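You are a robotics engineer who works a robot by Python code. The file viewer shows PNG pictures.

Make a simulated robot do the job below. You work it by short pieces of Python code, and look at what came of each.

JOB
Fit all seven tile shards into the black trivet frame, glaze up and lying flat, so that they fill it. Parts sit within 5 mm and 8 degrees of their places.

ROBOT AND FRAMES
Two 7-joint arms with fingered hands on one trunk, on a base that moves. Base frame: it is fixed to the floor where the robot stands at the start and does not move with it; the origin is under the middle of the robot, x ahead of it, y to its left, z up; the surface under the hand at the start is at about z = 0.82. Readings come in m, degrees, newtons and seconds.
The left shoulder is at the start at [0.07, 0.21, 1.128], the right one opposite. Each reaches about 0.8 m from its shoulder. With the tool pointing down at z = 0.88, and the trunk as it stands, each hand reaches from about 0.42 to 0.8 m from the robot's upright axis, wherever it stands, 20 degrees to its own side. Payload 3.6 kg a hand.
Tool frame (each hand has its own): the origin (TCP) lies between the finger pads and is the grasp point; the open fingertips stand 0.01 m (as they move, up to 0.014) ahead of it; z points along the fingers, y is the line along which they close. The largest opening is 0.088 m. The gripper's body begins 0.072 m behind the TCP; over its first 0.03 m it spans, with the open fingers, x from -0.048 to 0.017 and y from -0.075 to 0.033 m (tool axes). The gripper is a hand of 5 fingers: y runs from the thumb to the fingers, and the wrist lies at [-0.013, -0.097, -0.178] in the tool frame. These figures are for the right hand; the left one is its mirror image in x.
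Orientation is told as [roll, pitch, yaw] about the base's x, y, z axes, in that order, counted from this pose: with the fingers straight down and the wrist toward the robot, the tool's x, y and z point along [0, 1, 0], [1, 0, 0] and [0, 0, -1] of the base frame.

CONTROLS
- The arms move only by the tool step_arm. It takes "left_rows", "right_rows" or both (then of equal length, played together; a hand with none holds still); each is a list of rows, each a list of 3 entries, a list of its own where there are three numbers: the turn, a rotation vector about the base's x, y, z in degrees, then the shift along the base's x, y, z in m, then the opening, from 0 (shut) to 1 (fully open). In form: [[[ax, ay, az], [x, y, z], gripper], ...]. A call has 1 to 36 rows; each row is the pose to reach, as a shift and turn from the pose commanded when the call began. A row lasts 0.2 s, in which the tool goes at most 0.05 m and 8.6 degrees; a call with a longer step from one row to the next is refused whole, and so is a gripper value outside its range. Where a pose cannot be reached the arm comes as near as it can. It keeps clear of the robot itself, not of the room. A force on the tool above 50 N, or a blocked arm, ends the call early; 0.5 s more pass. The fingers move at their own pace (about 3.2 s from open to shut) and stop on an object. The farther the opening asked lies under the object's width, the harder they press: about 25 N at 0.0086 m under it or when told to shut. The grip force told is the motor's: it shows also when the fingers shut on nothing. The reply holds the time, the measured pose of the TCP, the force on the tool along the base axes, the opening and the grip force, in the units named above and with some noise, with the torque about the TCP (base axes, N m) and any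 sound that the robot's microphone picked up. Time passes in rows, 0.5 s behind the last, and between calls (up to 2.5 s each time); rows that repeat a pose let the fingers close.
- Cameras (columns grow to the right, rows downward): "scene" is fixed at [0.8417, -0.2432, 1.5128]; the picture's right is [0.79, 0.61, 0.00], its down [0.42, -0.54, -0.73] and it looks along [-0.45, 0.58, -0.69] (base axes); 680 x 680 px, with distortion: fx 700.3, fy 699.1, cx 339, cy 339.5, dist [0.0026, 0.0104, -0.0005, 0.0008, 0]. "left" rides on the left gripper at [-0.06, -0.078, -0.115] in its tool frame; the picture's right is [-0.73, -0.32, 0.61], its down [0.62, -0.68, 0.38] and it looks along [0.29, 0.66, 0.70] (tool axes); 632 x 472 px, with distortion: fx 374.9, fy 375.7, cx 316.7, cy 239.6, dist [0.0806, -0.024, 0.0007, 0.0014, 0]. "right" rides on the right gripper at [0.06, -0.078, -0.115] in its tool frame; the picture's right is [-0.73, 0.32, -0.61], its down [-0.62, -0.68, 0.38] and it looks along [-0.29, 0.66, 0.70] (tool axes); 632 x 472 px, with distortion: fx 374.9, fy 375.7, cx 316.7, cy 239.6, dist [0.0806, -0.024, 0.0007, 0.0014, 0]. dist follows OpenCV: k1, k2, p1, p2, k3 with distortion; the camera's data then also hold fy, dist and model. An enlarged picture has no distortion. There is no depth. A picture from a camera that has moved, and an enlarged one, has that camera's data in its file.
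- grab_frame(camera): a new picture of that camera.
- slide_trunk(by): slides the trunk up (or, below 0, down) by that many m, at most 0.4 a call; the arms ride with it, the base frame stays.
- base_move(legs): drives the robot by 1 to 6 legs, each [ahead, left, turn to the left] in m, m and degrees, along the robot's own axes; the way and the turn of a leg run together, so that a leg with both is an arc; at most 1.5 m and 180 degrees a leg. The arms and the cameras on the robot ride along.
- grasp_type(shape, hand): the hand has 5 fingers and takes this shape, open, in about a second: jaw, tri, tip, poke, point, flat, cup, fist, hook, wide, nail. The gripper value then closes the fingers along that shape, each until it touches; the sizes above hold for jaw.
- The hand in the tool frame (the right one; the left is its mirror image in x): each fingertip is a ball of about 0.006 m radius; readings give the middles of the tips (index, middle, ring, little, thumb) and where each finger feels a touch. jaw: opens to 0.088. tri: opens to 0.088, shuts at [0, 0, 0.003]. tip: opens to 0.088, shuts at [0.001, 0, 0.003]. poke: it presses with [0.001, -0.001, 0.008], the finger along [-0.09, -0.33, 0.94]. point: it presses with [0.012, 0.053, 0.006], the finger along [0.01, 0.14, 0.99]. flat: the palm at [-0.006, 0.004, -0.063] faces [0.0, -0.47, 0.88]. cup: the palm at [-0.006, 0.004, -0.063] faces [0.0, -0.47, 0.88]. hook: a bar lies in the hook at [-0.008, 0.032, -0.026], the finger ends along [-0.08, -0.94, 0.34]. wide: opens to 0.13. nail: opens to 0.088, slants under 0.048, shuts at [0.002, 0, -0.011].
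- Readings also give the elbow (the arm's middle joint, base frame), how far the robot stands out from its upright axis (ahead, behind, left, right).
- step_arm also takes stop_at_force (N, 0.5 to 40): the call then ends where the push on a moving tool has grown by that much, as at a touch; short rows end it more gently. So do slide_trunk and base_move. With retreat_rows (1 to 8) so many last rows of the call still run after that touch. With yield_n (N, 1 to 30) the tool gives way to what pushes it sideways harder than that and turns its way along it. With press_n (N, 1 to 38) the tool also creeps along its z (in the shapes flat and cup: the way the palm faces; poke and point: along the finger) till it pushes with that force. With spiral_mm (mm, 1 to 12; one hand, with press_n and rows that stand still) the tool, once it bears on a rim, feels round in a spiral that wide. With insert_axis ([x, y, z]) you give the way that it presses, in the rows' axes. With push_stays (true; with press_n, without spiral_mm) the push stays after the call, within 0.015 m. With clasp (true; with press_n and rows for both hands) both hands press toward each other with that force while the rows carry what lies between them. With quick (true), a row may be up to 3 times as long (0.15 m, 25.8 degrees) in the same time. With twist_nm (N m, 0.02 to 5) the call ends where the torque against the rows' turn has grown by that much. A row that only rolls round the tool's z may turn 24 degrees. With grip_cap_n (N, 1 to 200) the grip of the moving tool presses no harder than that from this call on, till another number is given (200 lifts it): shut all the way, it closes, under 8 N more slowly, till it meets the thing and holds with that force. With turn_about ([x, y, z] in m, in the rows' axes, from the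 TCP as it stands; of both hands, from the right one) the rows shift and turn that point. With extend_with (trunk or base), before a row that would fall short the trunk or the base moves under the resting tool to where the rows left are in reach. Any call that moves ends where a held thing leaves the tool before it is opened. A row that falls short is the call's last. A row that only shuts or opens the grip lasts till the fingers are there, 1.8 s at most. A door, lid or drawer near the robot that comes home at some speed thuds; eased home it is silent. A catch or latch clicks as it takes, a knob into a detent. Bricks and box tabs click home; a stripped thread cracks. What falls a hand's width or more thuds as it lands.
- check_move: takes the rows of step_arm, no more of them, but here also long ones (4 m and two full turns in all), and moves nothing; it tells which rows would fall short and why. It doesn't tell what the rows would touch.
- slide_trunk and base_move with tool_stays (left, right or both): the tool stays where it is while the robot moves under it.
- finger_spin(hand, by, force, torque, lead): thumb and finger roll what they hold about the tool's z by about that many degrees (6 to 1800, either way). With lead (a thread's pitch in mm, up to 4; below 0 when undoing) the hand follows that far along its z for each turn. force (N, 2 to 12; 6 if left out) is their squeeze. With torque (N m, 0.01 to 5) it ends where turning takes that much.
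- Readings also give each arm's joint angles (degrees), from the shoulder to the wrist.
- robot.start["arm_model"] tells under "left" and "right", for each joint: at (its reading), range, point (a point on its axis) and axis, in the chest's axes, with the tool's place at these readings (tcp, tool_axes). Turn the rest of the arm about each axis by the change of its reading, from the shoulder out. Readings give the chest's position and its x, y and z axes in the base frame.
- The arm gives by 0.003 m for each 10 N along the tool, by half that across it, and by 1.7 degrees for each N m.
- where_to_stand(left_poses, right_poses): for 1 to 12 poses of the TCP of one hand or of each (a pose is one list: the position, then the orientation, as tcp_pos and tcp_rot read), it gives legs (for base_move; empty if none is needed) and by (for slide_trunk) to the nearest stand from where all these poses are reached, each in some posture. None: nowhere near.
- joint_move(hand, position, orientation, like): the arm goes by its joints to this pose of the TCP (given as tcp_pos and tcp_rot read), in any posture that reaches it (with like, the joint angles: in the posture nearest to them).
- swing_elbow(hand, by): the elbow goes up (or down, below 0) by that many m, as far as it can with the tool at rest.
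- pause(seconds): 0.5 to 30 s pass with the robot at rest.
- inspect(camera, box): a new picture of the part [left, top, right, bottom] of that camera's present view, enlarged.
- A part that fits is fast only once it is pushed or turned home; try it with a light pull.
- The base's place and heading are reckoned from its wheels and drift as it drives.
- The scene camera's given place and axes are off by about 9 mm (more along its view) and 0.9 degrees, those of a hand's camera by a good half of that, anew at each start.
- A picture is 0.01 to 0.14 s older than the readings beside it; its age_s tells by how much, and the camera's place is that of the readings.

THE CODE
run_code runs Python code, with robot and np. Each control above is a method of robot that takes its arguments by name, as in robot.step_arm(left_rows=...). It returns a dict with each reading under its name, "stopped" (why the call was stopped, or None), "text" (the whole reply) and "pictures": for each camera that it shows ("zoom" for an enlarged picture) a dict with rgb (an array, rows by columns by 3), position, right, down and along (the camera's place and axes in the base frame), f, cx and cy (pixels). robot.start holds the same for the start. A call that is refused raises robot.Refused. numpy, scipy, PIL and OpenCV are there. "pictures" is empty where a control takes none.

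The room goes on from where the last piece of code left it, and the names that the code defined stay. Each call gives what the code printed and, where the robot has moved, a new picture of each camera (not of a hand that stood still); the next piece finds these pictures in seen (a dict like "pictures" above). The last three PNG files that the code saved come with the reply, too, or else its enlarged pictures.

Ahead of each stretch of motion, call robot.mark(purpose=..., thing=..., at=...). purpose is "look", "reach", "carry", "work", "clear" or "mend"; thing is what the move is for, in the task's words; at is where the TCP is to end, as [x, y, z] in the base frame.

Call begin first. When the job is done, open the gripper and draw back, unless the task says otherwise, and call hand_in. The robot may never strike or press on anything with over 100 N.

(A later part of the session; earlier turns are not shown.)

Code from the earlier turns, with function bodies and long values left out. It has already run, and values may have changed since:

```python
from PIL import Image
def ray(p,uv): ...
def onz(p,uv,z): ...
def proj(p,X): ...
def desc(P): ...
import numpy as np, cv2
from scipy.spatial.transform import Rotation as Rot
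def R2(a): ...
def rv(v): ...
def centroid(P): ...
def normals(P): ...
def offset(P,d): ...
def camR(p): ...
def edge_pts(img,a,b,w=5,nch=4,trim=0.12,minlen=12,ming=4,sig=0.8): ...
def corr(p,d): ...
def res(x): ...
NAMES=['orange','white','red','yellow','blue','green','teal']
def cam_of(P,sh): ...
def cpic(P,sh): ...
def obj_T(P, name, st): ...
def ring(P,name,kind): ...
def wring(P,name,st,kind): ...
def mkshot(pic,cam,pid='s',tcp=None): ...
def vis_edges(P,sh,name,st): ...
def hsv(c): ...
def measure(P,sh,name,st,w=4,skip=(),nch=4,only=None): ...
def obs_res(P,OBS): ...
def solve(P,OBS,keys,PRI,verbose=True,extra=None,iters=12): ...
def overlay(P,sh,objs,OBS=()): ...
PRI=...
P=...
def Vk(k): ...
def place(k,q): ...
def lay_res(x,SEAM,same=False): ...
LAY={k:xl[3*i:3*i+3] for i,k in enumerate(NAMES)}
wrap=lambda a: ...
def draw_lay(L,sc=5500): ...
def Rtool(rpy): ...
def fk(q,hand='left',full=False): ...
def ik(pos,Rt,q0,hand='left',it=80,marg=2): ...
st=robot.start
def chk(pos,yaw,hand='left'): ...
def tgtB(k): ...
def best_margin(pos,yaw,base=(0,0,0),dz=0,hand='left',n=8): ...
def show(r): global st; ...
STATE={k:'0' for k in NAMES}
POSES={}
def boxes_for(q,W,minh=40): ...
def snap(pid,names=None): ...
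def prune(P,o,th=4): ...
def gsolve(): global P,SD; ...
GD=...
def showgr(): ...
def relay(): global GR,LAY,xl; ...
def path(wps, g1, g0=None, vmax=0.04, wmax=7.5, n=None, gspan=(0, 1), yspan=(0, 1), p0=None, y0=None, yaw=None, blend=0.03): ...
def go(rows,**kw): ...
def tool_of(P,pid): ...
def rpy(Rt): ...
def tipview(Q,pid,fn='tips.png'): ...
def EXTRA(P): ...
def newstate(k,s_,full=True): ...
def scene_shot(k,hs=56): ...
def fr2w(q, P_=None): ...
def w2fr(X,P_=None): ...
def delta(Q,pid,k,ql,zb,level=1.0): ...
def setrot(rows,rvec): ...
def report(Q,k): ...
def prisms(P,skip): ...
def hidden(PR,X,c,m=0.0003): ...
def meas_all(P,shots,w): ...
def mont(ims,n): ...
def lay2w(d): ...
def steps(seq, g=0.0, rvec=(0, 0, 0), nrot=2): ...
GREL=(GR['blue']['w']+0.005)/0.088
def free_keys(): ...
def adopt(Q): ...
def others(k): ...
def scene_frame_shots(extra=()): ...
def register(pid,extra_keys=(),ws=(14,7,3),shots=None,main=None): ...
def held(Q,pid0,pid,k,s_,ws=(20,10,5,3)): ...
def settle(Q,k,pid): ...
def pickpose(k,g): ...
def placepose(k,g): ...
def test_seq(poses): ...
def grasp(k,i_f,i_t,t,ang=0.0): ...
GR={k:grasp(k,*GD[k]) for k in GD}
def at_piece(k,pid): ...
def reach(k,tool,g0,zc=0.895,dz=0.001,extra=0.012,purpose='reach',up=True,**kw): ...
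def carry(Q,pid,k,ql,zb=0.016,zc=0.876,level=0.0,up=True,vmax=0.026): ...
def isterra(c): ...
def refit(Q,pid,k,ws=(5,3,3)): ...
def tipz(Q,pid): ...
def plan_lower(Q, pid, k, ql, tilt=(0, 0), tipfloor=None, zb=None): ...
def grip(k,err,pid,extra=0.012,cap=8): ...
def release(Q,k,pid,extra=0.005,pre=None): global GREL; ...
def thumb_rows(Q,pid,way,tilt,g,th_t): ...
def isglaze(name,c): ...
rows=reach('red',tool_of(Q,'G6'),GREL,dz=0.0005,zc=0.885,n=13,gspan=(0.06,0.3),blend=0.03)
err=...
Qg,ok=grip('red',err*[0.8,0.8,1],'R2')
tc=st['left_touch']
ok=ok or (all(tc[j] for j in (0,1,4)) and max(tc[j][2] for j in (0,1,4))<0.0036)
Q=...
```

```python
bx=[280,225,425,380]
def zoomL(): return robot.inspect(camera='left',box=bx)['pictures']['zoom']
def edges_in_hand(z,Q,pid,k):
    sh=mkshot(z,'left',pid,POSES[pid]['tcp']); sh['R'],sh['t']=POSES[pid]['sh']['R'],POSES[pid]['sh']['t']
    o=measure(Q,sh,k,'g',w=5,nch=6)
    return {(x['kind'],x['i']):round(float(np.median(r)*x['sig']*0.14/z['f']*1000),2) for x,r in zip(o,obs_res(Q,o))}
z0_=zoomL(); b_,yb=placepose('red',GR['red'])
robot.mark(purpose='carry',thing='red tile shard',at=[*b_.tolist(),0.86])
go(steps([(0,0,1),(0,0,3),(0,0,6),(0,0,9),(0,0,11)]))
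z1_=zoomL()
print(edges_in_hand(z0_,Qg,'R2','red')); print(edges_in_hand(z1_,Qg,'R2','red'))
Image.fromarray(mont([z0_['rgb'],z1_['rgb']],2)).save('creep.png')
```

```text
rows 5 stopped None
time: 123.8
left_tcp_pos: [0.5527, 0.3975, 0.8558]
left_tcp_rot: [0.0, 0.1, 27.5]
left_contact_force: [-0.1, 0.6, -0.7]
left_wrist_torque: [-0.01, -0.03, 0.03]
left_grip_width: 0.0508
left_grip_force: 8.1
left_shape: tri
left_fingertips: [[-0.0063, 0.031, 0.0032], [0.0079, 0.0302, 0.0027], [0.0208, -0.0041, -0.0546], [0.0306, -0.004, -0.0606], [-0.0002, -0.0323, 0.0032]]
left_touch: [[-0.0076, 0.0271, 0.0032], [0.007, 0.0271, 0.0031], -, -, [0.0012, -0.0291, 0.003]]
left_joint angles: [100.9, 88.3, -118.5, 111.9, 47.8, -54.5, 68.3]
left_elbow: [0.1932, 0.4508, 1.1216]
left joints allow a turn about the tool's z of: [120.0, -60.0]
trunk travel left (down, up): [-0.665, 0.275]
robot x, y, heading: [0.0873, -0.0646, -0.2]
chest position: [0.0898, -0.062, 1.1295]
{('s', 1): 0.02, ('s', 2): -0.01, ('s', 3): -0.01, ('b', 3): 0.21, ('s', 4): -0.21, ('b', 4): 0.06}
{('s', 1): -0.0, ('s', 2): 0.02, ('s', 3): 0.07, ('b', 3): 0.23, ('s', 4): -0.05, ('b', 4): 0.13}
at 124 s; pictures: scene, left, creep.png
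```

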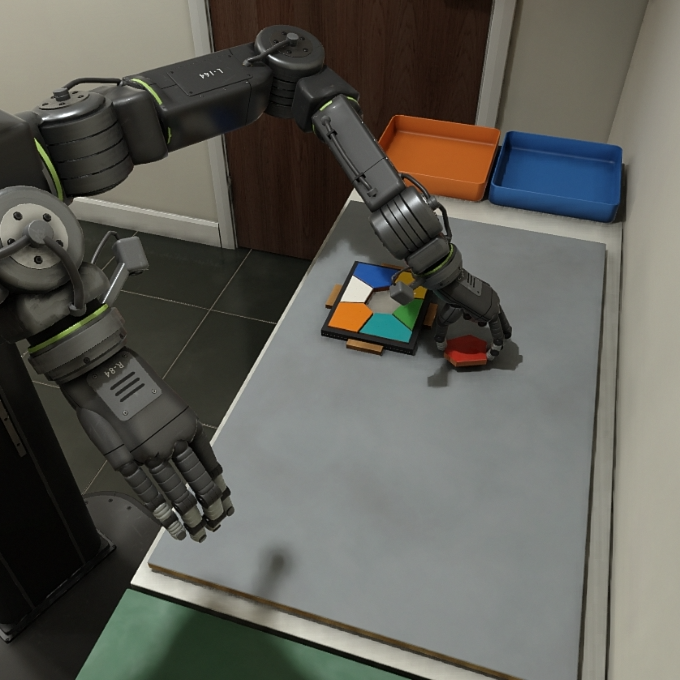

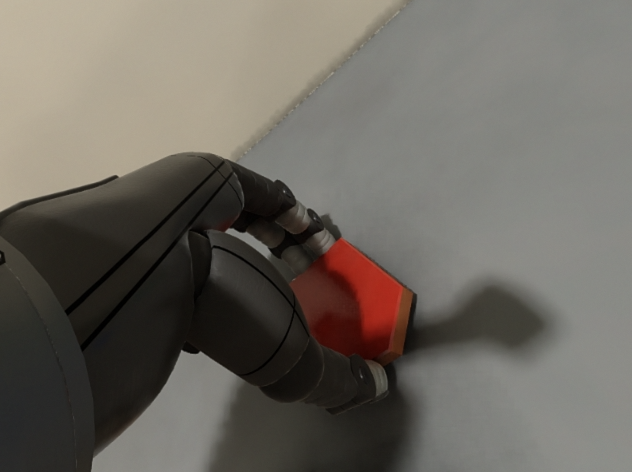

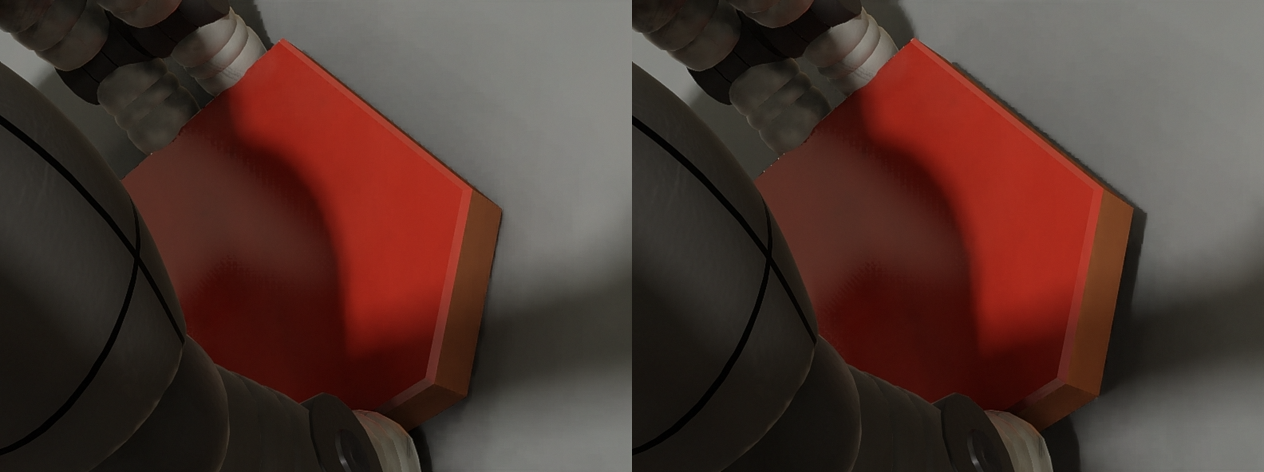

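```python
Ql,o=held(Qg,'R2','R3','red','l',ws=(14,6,5,3))
if carry(Ql,'R3','red',LAY['red']+[0.0002,0,0],zb=0.014,zc=0.876,vmax=0.022):
    Q,o=held(Ql,'R3','R4','red','h',ws=(20,10,6,5,3)); tipz(Q,'R4')
```

```text
n 289 median|r| 0.33 outl 16
n [-0.8582  3.0115 -2.6738] [-0.0086  0.0723 -0.0237]
tool [0.5505 0.402  0.8535] [ 0.0912  0.3352 27.4137]
in hand before [-3.0741  2.8887 12.309 ] now [-3.0168  3.169  12.6497] turned [-0.1419 -0.3012  0.1118]
frame moved [ 0.0303 -0.0263 -0.0026]
red off (layout mm) [-131.22   65.26] deg -46.83 underside over floor [0.8 1.  1.2 1.1 0.9 0.8]
   to teal [-87.95, -70.48]
   to orange [33.76, 51.41]
   to white [134.35, 160.04]
   to blue [126.04, 145.15]
   to yellow [-22.71, 2.7]
   to green [-153.18, -123.55]
turn [-0.3282  0.1964 46.8331] to [0.4037 0.4172 0.8666]
rows 11 stopped None
time: 126.7
left_tcp_pos: [0.4066, 0.4118, 0.8705]
left_tcp_rot: [0.1, 0.3, 74.0]
left_contact_force: [-0.5, -0.4, -0.2]
left_wrist_torque: [0.0, 0.0, 0.01]
left_grip_width: 0.0508
left_grip_force: 7.8
left_shape: tri
left_fingertips: [[-0.0063, 0.031, 0.0032], [0.0079, 0.0302, 0.0027], [0.0208, -0.0041, -0.0546], [0.0306, -0.004, -0.0606], [-0.0002, -0.0323, 0.0032]]
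left_touch: [[-0.0069, 0.0268, 0.0029], [0.0066, 0.0257, 0.003], -, -, [-0.0005, -0.0289, 0.0036]]
left_joint angles: [30.0, 105.5, -56.7, 134.6, 46.4, -79.0, 122.0]
left_elbow: [0.1407, 0.4486, 1.1877]
left joints allow a turn about the tool's z of: [360.0, 0.0]
trunk travel left (down, up): [-0.665, 0.275]
robot x, y, heading: [0.0873, -0.0646, -0.2]
chest position: [0.0895, -0.0621, 1.1296]
n 365 median|r| 0.30 outl 16
n [1.4383 0.1181 0.5073] [ 0.025  -0.0801  0.0113]
tool [0.4068 0.4127 0.8688] [-0.0391  0.3268 74.0816]
in hand before [-3.0168  3.169  12.6497] now [-2.6322  2.3919 11.4811] turned [ 1.1162 -1.7404  0.0031]
frame moved [ 0.0055 -0.0055  0.0031]
red off (layout mm) [-0.4   5.63] deg -0.16 underside over floor [16.2 16.3 17.6 18.7 18.3 17.4]
   to teal [-3.81, -3.65]
   to orange [-1.92, -1.85]
   to white [2.65, 2.92]
   to blue [7.48, 7.62]
   to yellow [6.37, 6.45]
   to green [-0.91, -1.03]
tips (layout) [[-28.0, -18.1], [-16.1, -26.0], [14.7, 29.0]] ball undersides over floor [19.6 20.1 20. ]
at 127 s; pictures: scene, left, reg_R3.png, reg_R4.png
```

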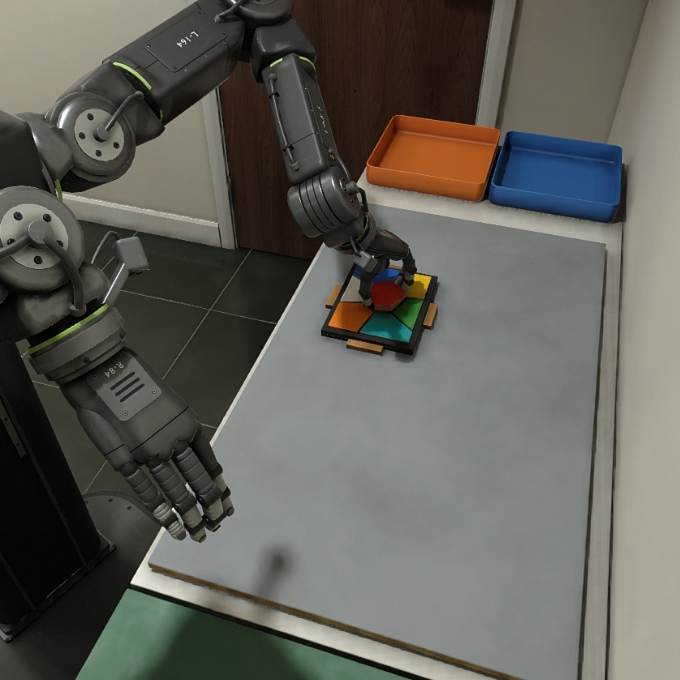

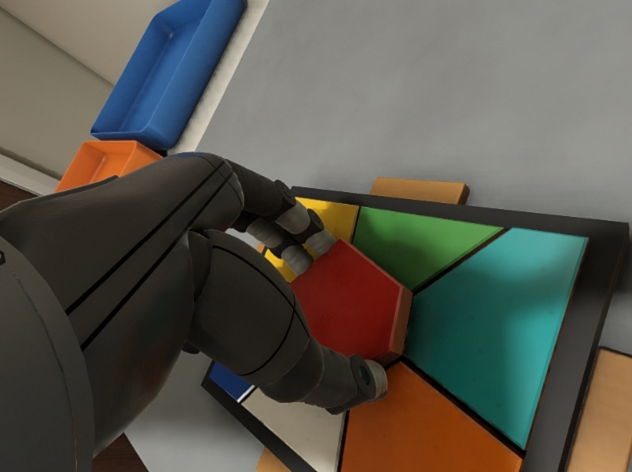

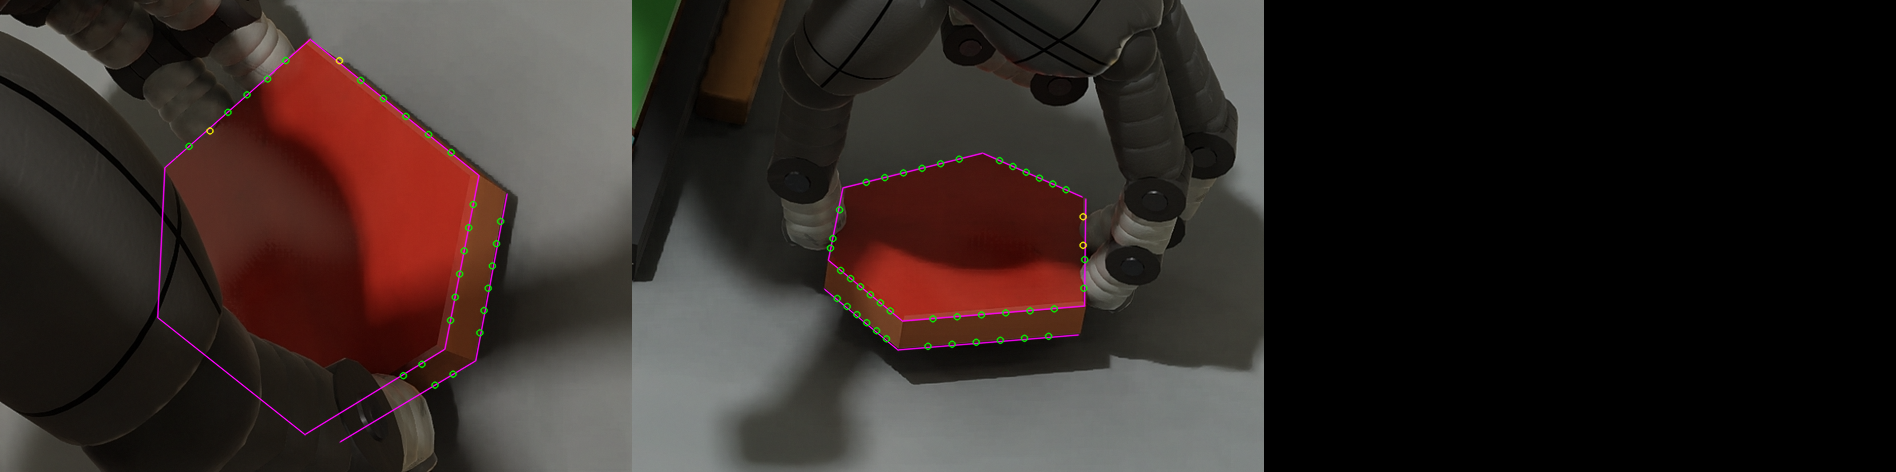

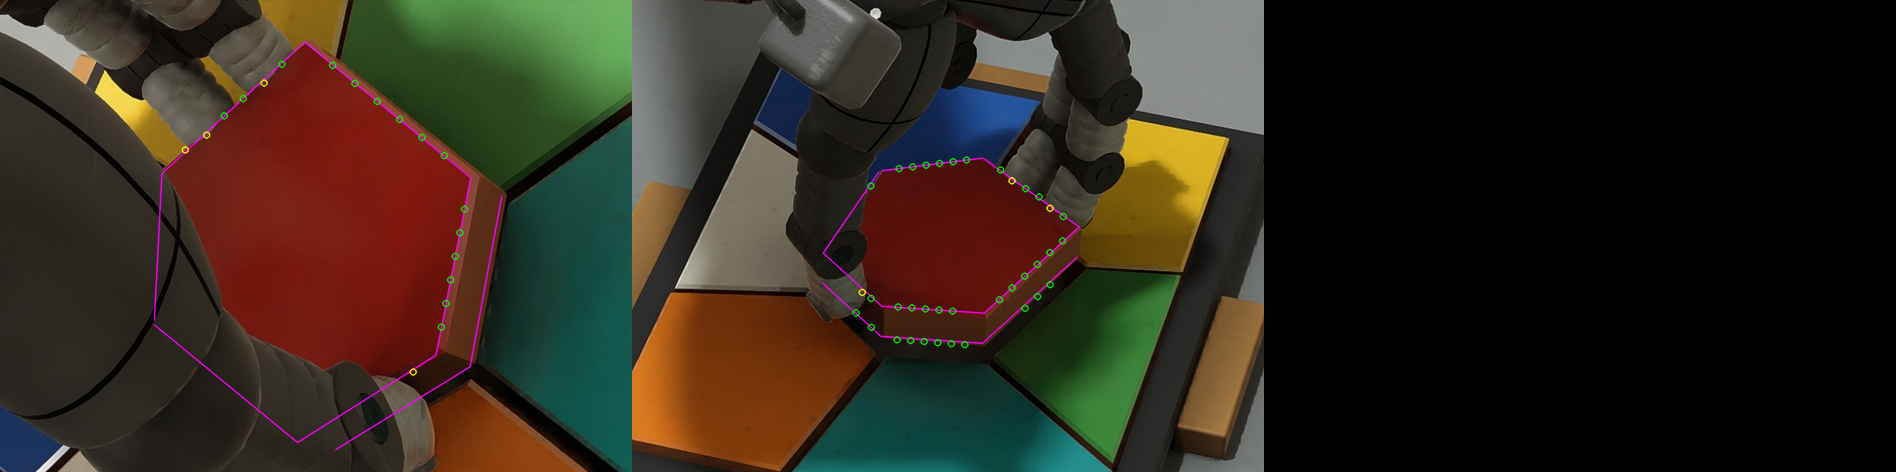

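```python
_ve=vis_edges
def vis_edges(P,sh,name,st_):
    o=_ve(P,sh,name,st_)
    if name=='red' and CREASE:
        near={i for kd,i in o if kd=='b'}
        Rc,tc=cam_of(P,sh); R,t=obj_T(P,name,st_); cl=R.T@(tc-t); V=ring(P,name,'s'); n=normals(V[:,:2])
        o=[(('t',i) if kd=='s' and n[i]@(cl-V[i])[:2]>0 else (kd,i)) for kd,i in o]
    return o
CREASE=True
Rt,tt=tool_of(Qg,'R2'); Rp,tp=obj_T(Qg,'red','g'); RIH,TIH=Rt.T@Rp,Rt.T@(tp-tt)
def rigid(Q,pid,k):
    R1,t1=tool_of(Q,pid); Rn=R1@RIH; tn=t1+R1@TIH
    a=np.arctan2(Rn[1,0],Rn[0,0]); tl=Rot.from_matrix(Rn@rv([0,0,-a])).as_rotvec()
    Q=dict(Q); key='p_%s_%s'%(k,STATE[k]); Q[key]=np.array([tn[0],tn[1],a,tn[2],tl[0],tl[1]]); PRI[key]=(Q[key].copy(),[.001,.001,.02,.001,.01,.01]); report(Q,k); return Q
Qr=rigid(Q,'R4','red')
Image.fromarray(mont([overlay(Qr,sh,[(k,s_)]) for sh,k,s_ in POSES['R4']['shots'] if k=='red'],3)).save('rigid.png')
Q,o=refit(Qr,'R4','red',ws=(4,3,2))
```

```text
red off (layout mm) [-1.05  5.5 ] deg -0.06 underside over floor [16.5 16.6 16.8 16.7 16.6 16.5]
   to teal [-3.82, -3.69]
   to orange [-1.39, -1.35]
   to white [3.31, 3.51]
   to blue [7.67, 7.77]
   to yellow [5.91, 5.95]
   to green [-1.45, -1.65]
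n 367 median|r| 0.26 outl 11
n [1.4556 0.1216 0.5155] [-0.0084 -0.0595  0.0109]
red off (layout mm) [-0.94  6.15] deg 0.04 underside over floor [17.1 17.1 17.4 17.7 17.7 17.4]
   to teal [-4.41, -4.32]
   to orange [-1.98, -1.98]
   to white [3.31, 3.44]
   to blue [8.21, 8.25]
   to yellow [6.52, 6.49]
   to green [-1.52, -1.78]
tips (layout) [[-28.0, -18.1], [-16.1, -26.0], [14.7, 29.0]] ball undersides over floor [19.6 20.1 20. ]
at 127 s; pictures: rigid.png, reg_R4.png
```

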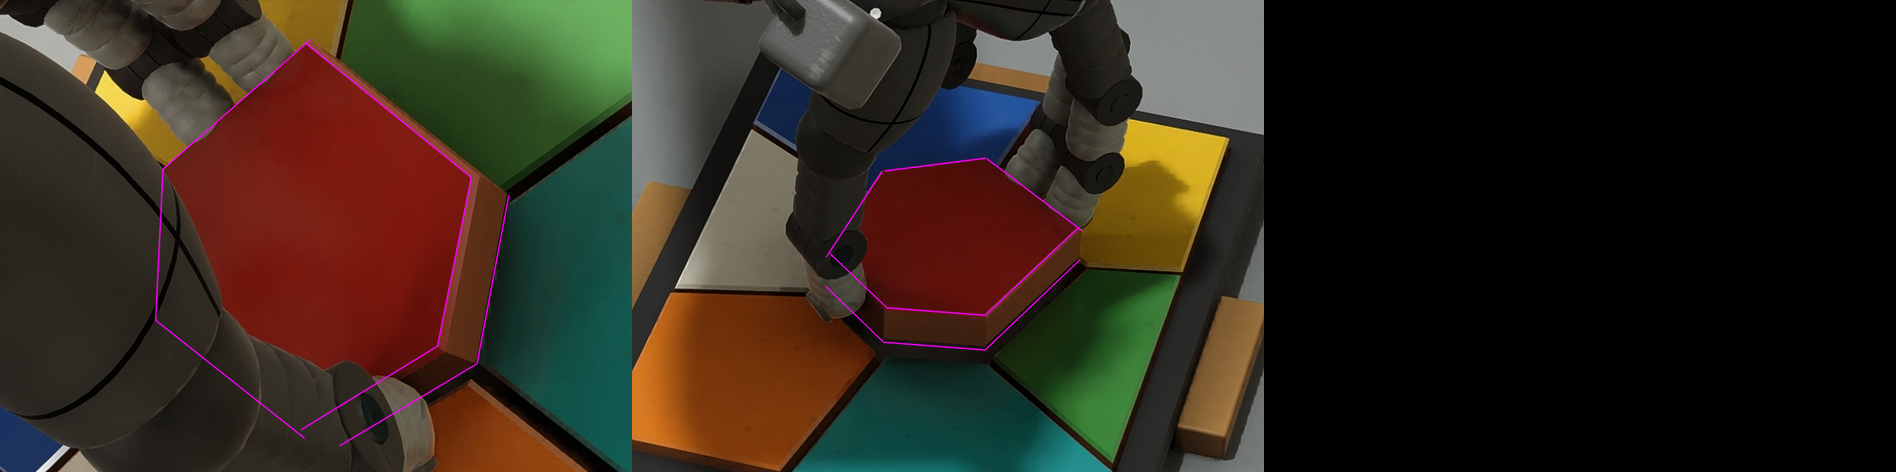

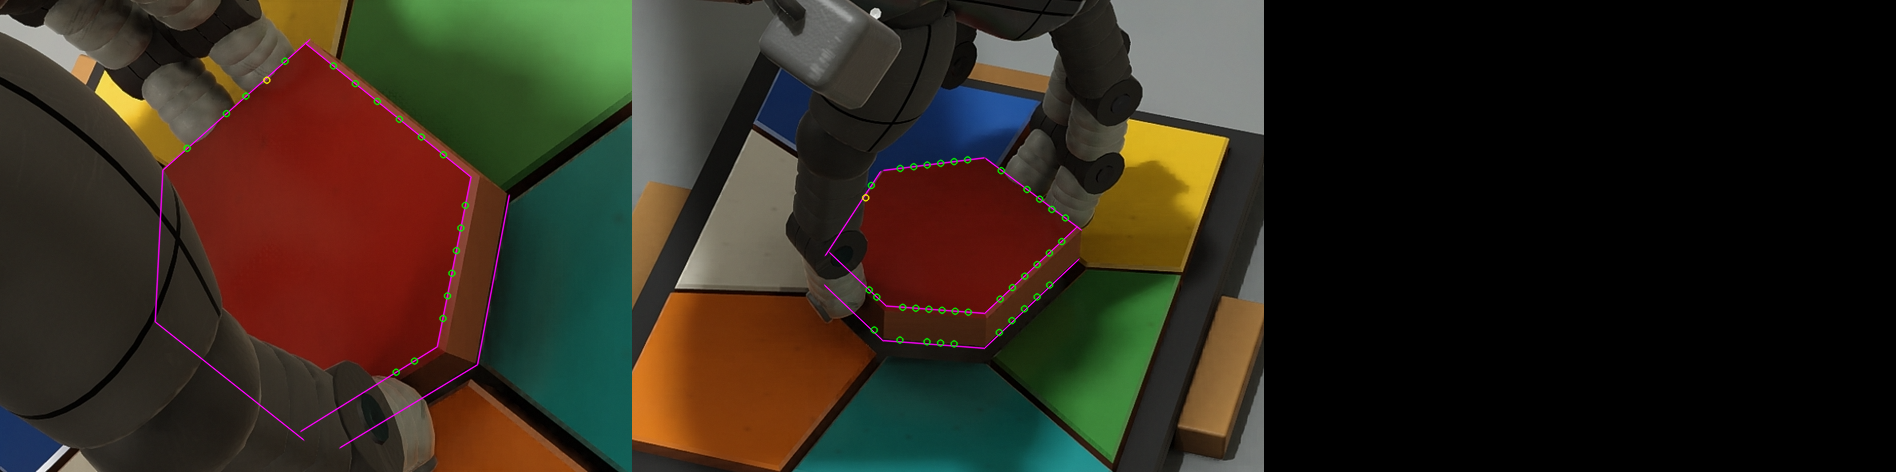

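```python
Qh=Q
go(steps([(0.25,-1.2,-0.7),(0.65,-3.4,-2.2),(1.0,-5.3,-3.9),(1.2,-6.1,-5.3),(1.2,-6.2,-6.0)]))
Q,o=held(Qh,'R4','R5','red','i',ws=(10,5,3,2)); tipz(Q,'R5')
```

```text
rows 5 stopped None
time: 128.2
left_tcp_pos: [0.4024, 0.4183, 0.8638]
left_tcp_rot: [0.2, 0.2, 74.0]
left_contact_force: [-0.7, 0.2, -0.9]
left_wrist_torque: [0.01, 0.0, 0.01]
left_grip_width: 0.0508
left_grip_force: 7.9
left_shape: tri
left_fingertips: [[-0.0085, 0.031, 0.0024], [0.0079, 0.0302, 0.0027], [0.0208, -0.0041, -0.0546], [0.0306, -0.004, -0.0606], [-0.0002, -0.0323, 0.0032]]
left_touch: [[-0.0078, 0.0267, 0.004], [0.0071, 0.0257, 0.0025], -, -, [0.0003, -0.0291, 0.0031]]
left_joint angles: [19.0, 108.6, -50.0, 134.0, 46.1, -74.0, 125.3]
left_elbow: [0.1489, 0.4469, 1.2095]
left joints allow a turn about the tool's z of: [360.0, -120.0]
trunk travel left (down, up): [-0.665, 0.275]
robot x, y, heading: [0.0873, -0.0646, -0.2]
chest position: [0.0895, -0.0621, 1.1294]
n 355 median|r| 0.25 outl 16
n [-0.2974  0.0874 -0.3879] [0.0191 0.0387 0.1029]
tool [0.4026 0.419  0.8631] [ 0.058   0.3398 74.1108]
in hand before [-3.353   2.2967 11.5421] now [-3.358   2.2786 11.5623] turned [0.054  0.0143 0.0129]
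frame moved [ 0.0092 -0.0322 -0.002 ]
red off (layout mm) [ 0.76 -1.29] deg 0.07 underside over floor [11.4 11.3 11.6 11.9 11.9 11.7]
   to teal [3.22, 3.31]
   to orange [2.63, 2.62]
   to white [0.81, 0.93]
   to blue [0.88, 0.94]
   to yellow [1.38, 1.36]
   to green [2.56, 2.29]
tips (layout) [[-28.0, -24.3], [-14.4, -33.4], [16.4, 21.6]] ball undersides over floor [14.6 14.3 14.2]
at 128 s; pictures: scene, left, reg_R5.png
```

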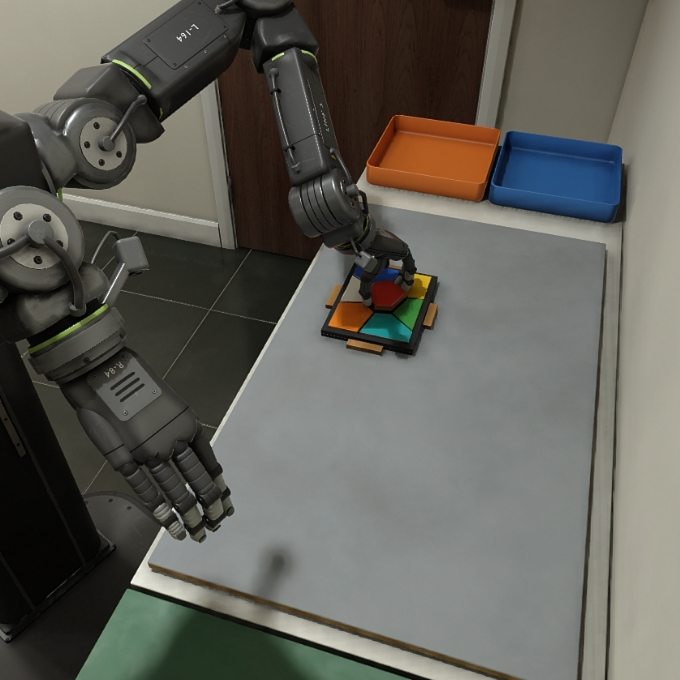

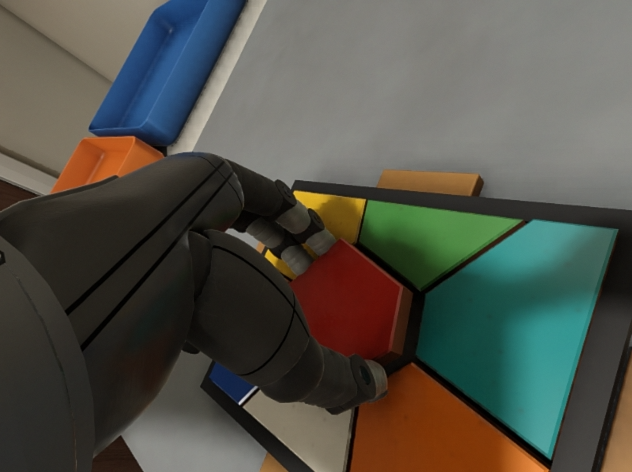

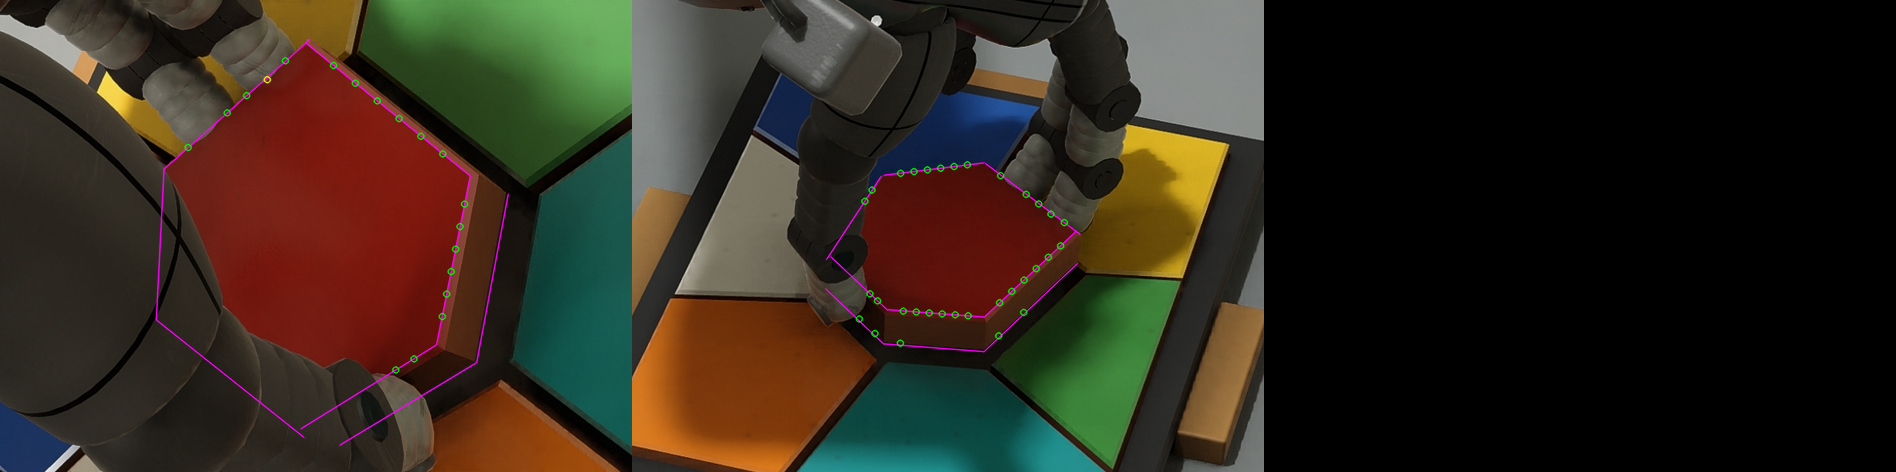

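```python
Qh=Q
go(steps([(-0.3,0.5,-0.7),(-0.5,0.9,-1.7),(-0.5,1.0,-2.5),(-0.5,1.0,-2.9)]),stop_at_force=2.5)
Q,o=held(Qh,'R5','R6','red','j',ws=(8,5,3,2)); tipz(Q,'R6')
```

```text
rows 4 stopped None
time: 129.3
left_tcp_pos: [0.4029, 0.4178, 0.8616]
left_tcp_rot: [0.1, 0.3, 74.0]
left_contact_force: [0.2, 0.0, 0.1]
left_wrist_torque: [-0.01, -0.03, -0.06]
left_grip_width: 0.0508
left_grip_force: 8.1
left_shape: tri
left_fingertips: [[-0.0081, 0.0313, 0.0038], [0.0078, 0.03, 0.0024], [0.0208, -0.0041, -0.0546], [0.0306, -0.004, -0.0606], [-0.0002, -0.0323, 0.0032]]
left_touch: [[-0.0081, 0.0273, 0.0038], [0.0085, 0.0268, 0.0032], -, -, [0.0002, -0.0292, 0.0032]]
left_joint angles: [15.8, 109.0, -47.6, 133.8, 46.1, -73.3, 126.4]
left_elbow: [0.1561, 0.4434, 1.2105]
left joints allow a turn about the tool's z of: [360.0, -120.0]
trunk travel left (down, up): [-0.665, 0.275]
robot x, y, heading: [0.0873, -0.0646, -0.2]
chest position: [0.0891, -0.0621, 1.1288]
n 368 median|r| 0.32 outl 14
n [ 0.8643 -1.2403  0.3096] [-0.0934 -0.058  -0.0202]
tool [0.4036 0.4185 0.861 ] [-0.042   0.4332 74.0936]
in hand before [-3.358   2.2786 11.5623] now [-2.4005  3.9108 13.6035] turned [-0.3711  2.1127 -0.1155]
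frame moved [-0.0047 -0.0107  0.0181]
red off (layout mm) [-0.25 -2.25] deg 0.14 underside over floor [8.3 8.  7.1 6.8 7.2 7.9]
   to teal [4.03, 4.08]
   to orange [4.04, 3.97]
   to white [1.75, 1.8]
   to blue [0.6, 0.52]
   to yellow [-0.02, -0.1]
   to green [1.99, 1.66]
tips (layout) [[-28.7, -23.9], [-15.2, -32.3], [15.6, 22.4]] ball undersides over floor [11.1 12.5 12.1]
at 129 s; pictures: scene, reg_R6.png
```

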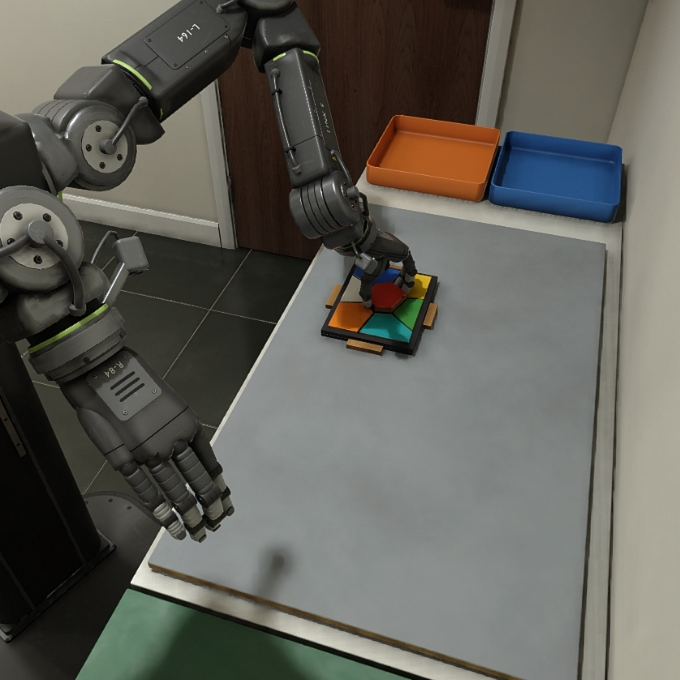

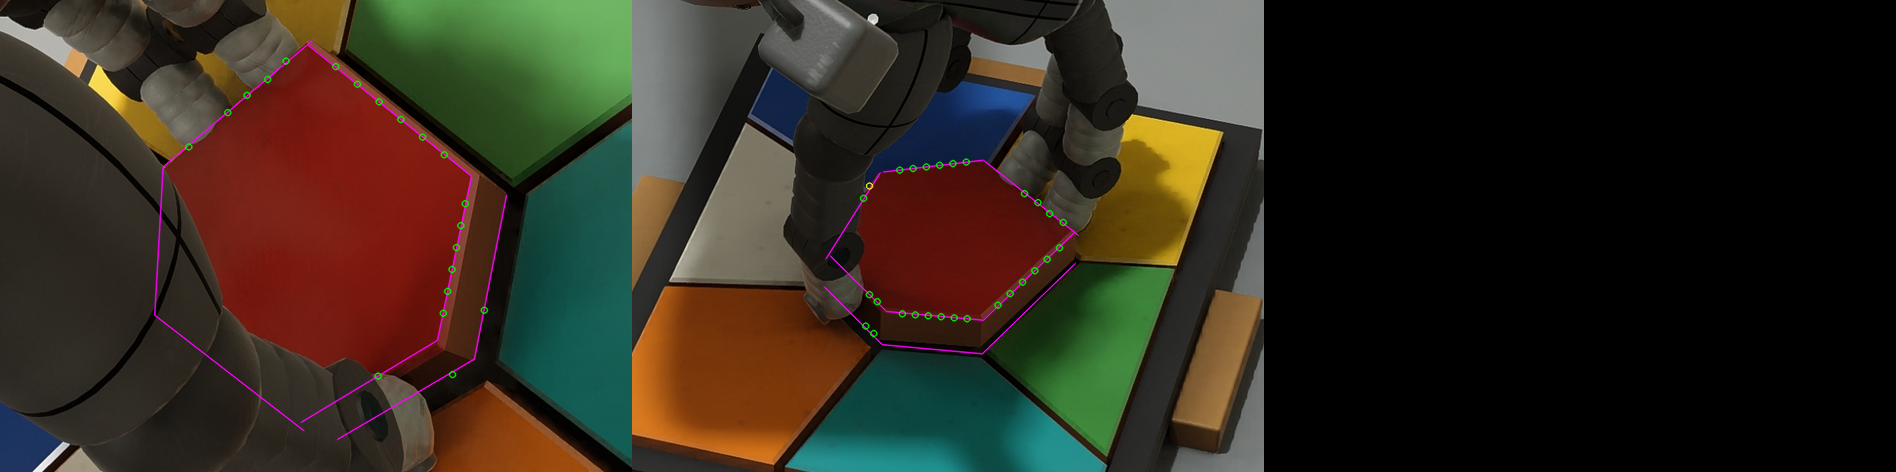

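```python
Rt,tt=tool_of(Qh,'R5'); Rp,tp=obj_T(Qh,'red','i'); RIH,TIH=Rt.T@Rp,Rt.T@(tp-tt)
Qr=rigid(Q,'R6','red'); Q,o=refit(Qr,'R6','red',ws=(2,1.5))
```

```text
red off (layout mm) [-0.05 -0.4 ] deg 0.03 underside over floor [9.2 9.1 9.5 9.9 9.8 9.6]
   to teal [2.22, 2.32]
   to orange [2.46, 2.43]
   to white [1.71, 1.83]
   to blue [2.11, 2.08]
   to yellow [1.59, 1.57]
   to green [1.51, 1.26]
n 369 median|r| 0.29 outl 13
n [ 0.8641 -1.2372  0.3085] [-0.1242 -0.0636 -0.0241]
red off (layout mm) [-0.09 -0.47] deg -0.08 underside over floor [9.2 9.1 9.3 9.7 9.7 9.5]
   to teal [2.25, 2.4]
   to orange [2.51, 2.53]
   to white [1.72, 1.9]
   to blue [2.04, 2.06]
   to yellow [1.46, 1.51]
   to green [1.45, 1.27]
tips (layout) [[-28.7, -23.9], [-15.2, -32.3], [15.6, 22.4]] ball undersides over floor [11.1 12.4 12.2]
at 129 s; pictures: reg_R6.png
```

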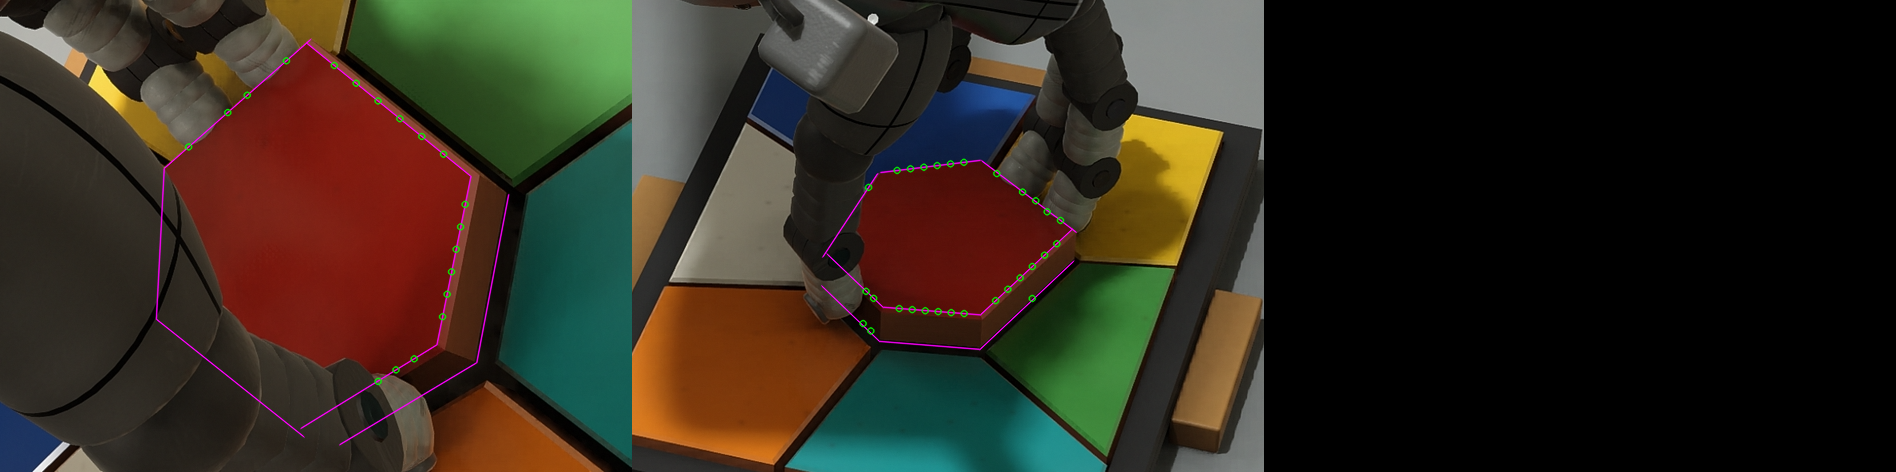

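```python
Q=release(Q,'red','R7',extra=0.004,pre=(0.1,0.2,-0.5))
z=robot.inspect(camera='scene',box=[316,244,444,372])['pictures']['zoom']; Image.fromarray(z['rgb']).save('full.png')
```

```text
rows 2 stopped None
time: 130.4
left_tcp_pos: [0.4058, 0.4183, 0.861]
left_tcp_rot: [0.1, 0.2, 74.0]
left_contact_force: [0.2, -0.5, 1.2]
left_wrist_torque: [0.06, 0.01, -0.01]
left_grip_width: 0.0592
left_grip_force: 0.0
left_shape: tri
left_fingertips: [[-0.0081, 0.0359, 0.0038], [0.0081, 0.0353, 0.0028], [0.0208, -0.0041, -0.0546], [0.0306, -0.004, -0.0606], [0.0006, -0.0372, 0.0028]]
left_touch: [-, [0.0102, 0.0353, 0.0096], -, -, -]
left_joint angles: [15.7, 108.6, -47.5, 133.7, 45.9, -73.6, 126.3]
left_elbow: [0.1556, 0.4435, 1.21]
left joints allow a turn about the tool's z of: [360.0, -120.0]
trunk travel left (down, up): [-0.665, 0.275]
robot x, y, heading: [0.0873, -0.0646, -0.2]
chest position: [0.089, -0.0623, 1.1288]
n 345 median|r| 0.34 outl 16
n [ 0.1741 -0.034   0.3662] [-0.0216 -0.0566 -0.1055]
blue off (layout mm) [ 0.83 -0.95] deg -0.05 underside over floor [0. 0. 0. 0. 0.]
   wall 1 [-0.1, 0.02]
   wall 2 [-0.23, -0.24]
   to white [1.61, 1.83]
   to yellow [2.44, 2.58]
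   to red [0.36, 0.97]
yellow off (layout mm) [-0.48 -0.7 ] deg 0.13 underside over floor [0. 0. 0. 0. 0.]
   wall 2 [0.1, -0.04]
   wall 3 [0.35, 0.23]
   to blue [2.58, 2.44]
   to green [1.35, 1.18]
   to red [-1.18, -0.41]
teal off (layout mm) [-0.59  0.62] deg -0.09 underside over floor [0. 0. 0. 0. 0.]
   wall 0 [0.05, 0.15]
   wall 3 [0.12, 0.21]
   to orange [2.49, 2.63]
   to green [1.95, 1.83]
   to red [3.89, 4.34]
orange off (layout mm) [0.83 0.54] deg 0.06 underside over floor [0. 0. 0. 0. 0.]
   wall 0 [0.17, 0.18]
   wall 1 [-0.05, -0.08]
   to teal [2.63, 2.49]
   to white [1.7, 1.68]
   to red [4.63, 5.19]
white off (layout mm) [ 0.49 -0.14] deg 0.17 underside over floor [0. 0. 0. 0.]
   wall 1 [0.39, 0.18]
   to orange [1.68, 1.7]
   to blue [1.83, 1.61]
   to red [2.32, 3.01]
green off (layout mm) [-0.24 -0.6 ] deg -0.29 underside over floor [0. 0. 0. 0.]
   wall 3 [0.43, 0.78]
   to yellow [1.18, 1.35]
   to teal [1.83, 1.96]
   to red [0.4, 1.59]
red off (layout mm) [-1.2  -2.56] deg 1.33 underside over floor [0. 0. 0. 0. 0. 0.]
   to teal [4.37, 3.92]
   to orange [5.2, 4.64]
   to white [2.98, 2.29]
   to blue [0.93, 0.32]
   to yellow [-0.38, -1.15]
   to green [1.66, 0.48]
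red edge points 21 rms 1.91
at 130 s; pictures: scene, left, reg_R7.png, full.png
```

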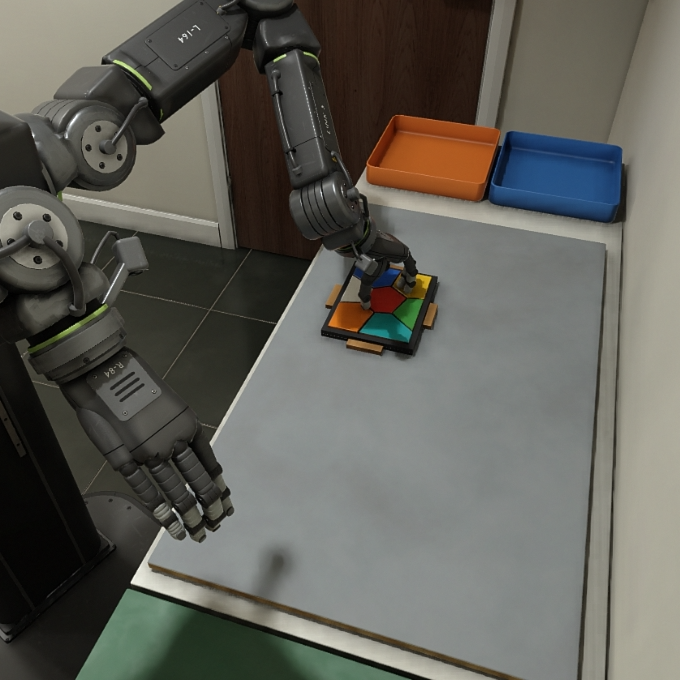

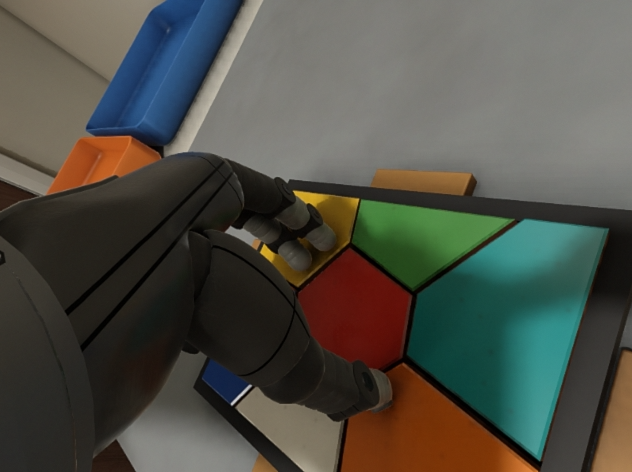

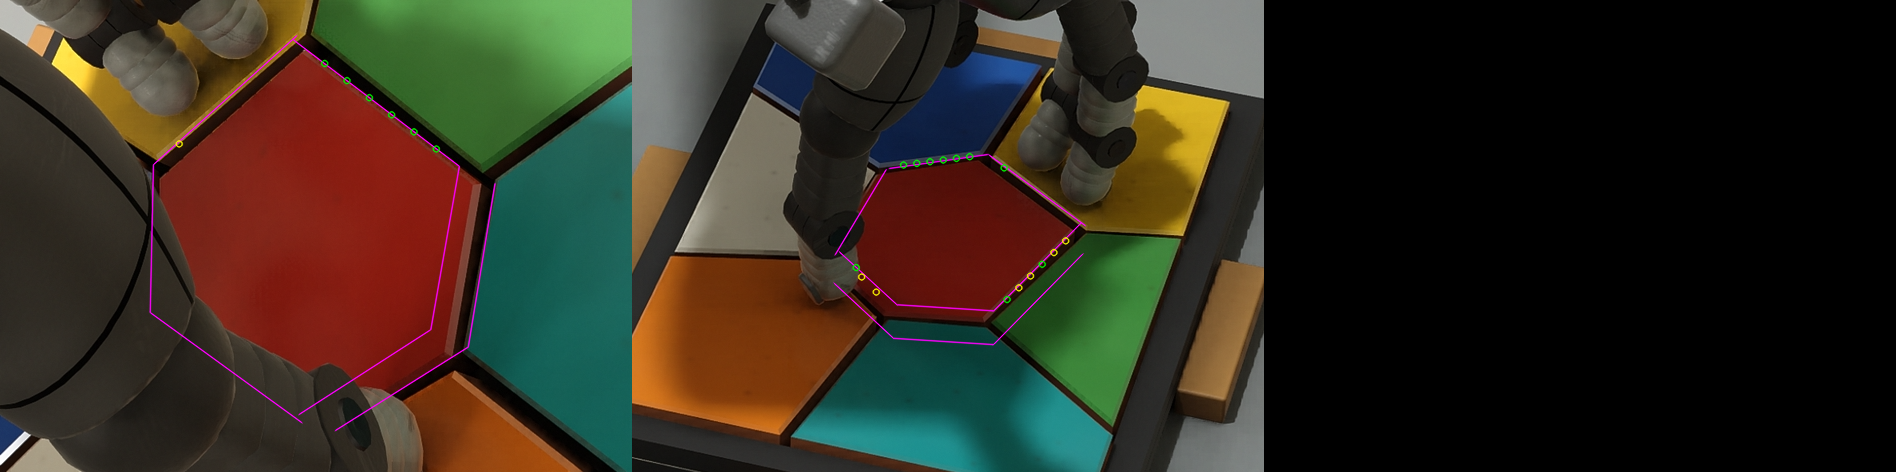

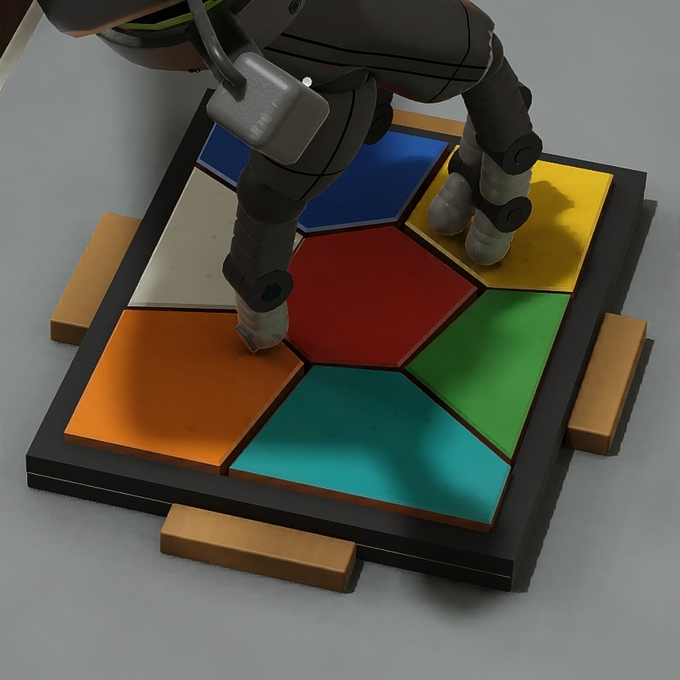

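```python
p0=np.array(st['left_tcp_pos']); end=[0.40,0.49,1.04]
robot.mark(purpose='clear',thing='red tile shard',at=end)
rows=path([[p0[0],p0[1],0.92],end],1.0,GREL,yaw=25,gspan=(0.08,0.7),yspan=(0.08,1),vmax=0.035)
go(rows)
CREASE=False
P['p_red_f']=fr2w(LAY['red']+[0,0.0002,0])
snap('F',['frame']+NAMES).extend(scene_frame_shots())
Q,o=register('F',[],ws=(10,5,3),shots=[s for s in POSES['F']['shots'] if s[1]!='red'],main='frame'); P['n_F']=Q['n_F']
Q,o=register('F',free_keys(),ws=(4,3,2),main='red'); adopt(Q)
keys=[]
for k in NAMES:
    p=Q['p_%s_f'%k]; key='p_%s_z'%k; P[key]=np.r_[p,P['z0'][0]+P['fh'][0],0,0]; STATE[k]='z'; keys.append(key)
shots=[(sh,k,'0' if k=='frame' else 'z') for sh,k,_ in POSES['F']['shots']]
Qz,oz=register('F',keys,ws=(3,2),shots=shots,main='red')
for k in NAMES:
    W=wring(Qz,k,'z','b'); L=w2fr(W,Qz); r=np.concatenate(obs_res(Qz,[x for x in oz if x['name']==k]))
    print(k,'off mm',((L-place(k,LAY[k])).mean(0)*1000).round(1),'deg',round(wrap(np.degrees(Qz['p_%s_z'%k][2]-fr2w(LAY[k],Qz)[2])),1),'underside',((W[:,2]-P['z0'][0]-P['fh'][0])*1000).round(1),len(r),r.std().round(2))
a=robot.inspect(camera='scene',box=[316,244,444,372])['pictures']['zoom']
b=robot.inspect(camera='left',box=boxes_for(cpic(Q,POSES['F']['sh']),wring(Q,'frame','0','ot')))['pictures']['zoom']
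Image.fromarray(mont([a['rgb'],b['rgb']],2)).save('final.png')
```

```text
rows 11 stopped None
time: 133.1
left_tcp_pos: [0.3959, 0.4897, 1.0412]
left_tcp_rot: [0.0, 0.5, 25.2]
left_contact_force: [-0.6, 0.4, -0.1]
left_wrist_torque: [0.0, -0.02, -0.01]
left_grip_width: 0.0834
left_grip_force: 0.1
left_shape: tri
left_fingertips: [[-0.0087, 0.049, 0.0026], [0.0078, 0.0501, 0.0033], [0.021, -0.0057, -0.0471], [0.0301, -0.0071, -0.0521], [0.0001, -0.0502, 0.0013]]
left_joint angles: [44.5, 135.1, -55.7, 118.3, 103.4, -40.1, 22.0]
left_elbow: [0.0271, 0.3799, 1.2834]
left joints allow a turn about the tool's z of: [70.0, -120.0]
trunk travel left (down, up): [-0.665, 0.275]
robot x, y, heading: [0.0873, -0.0646, -0.2]
chest position: [0.0886, -0.0621, 1.1289]
n 340 median|r| 0.45 outl 16
n [-1.7262  0.0206 -0.7592] [-0.1795 -0.5858 -0.0145]
n 407 median|r| 0.26 outl 10
n [-1.3274 -0.271  -0.5132] [-0.1087 -0.4512  0.0227]
n 403 median|r| 0.23 outl 2
n [-0.4333 -1.0765 -0.071 ] [ 0.0683 -0.1891  0.1275]
orange off mm [0.7 1.4] deg -0.1 underside [0.7 0.6 0.6 0.6 0.7] 24 0.11
white off mm [0.3 0.5] deg 0.2 underside [0.5 0.2 0.4 0.7] 32 0.38
red off mm [0.7 0.7] deg 1.3 underside [0.3 0.2 0.2 0.2 0.2 0.2] 59 0.6
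yellow off mm [-0.5 -0.5] deg 0.2 underside [0.2 0.2 0.2 0.2 0.2] 57 0.51
blue off mm [ 0.7 -0.6] deg 0.1 underside [0.4 0.2 0.1 0.2 0.3] 51 0.2
green off mm [-0.3 -0.5] deg -0.1 underside [-0.1  0.   0.7  0.9] 42 0.78
teal off mm [-0.8  2. ] deg -0.0 underside [1.4 1.3 1.2 1.2 1.2] 30 0.09
at 133 s; pictures: scene, left, reg_F.png, final.png
```

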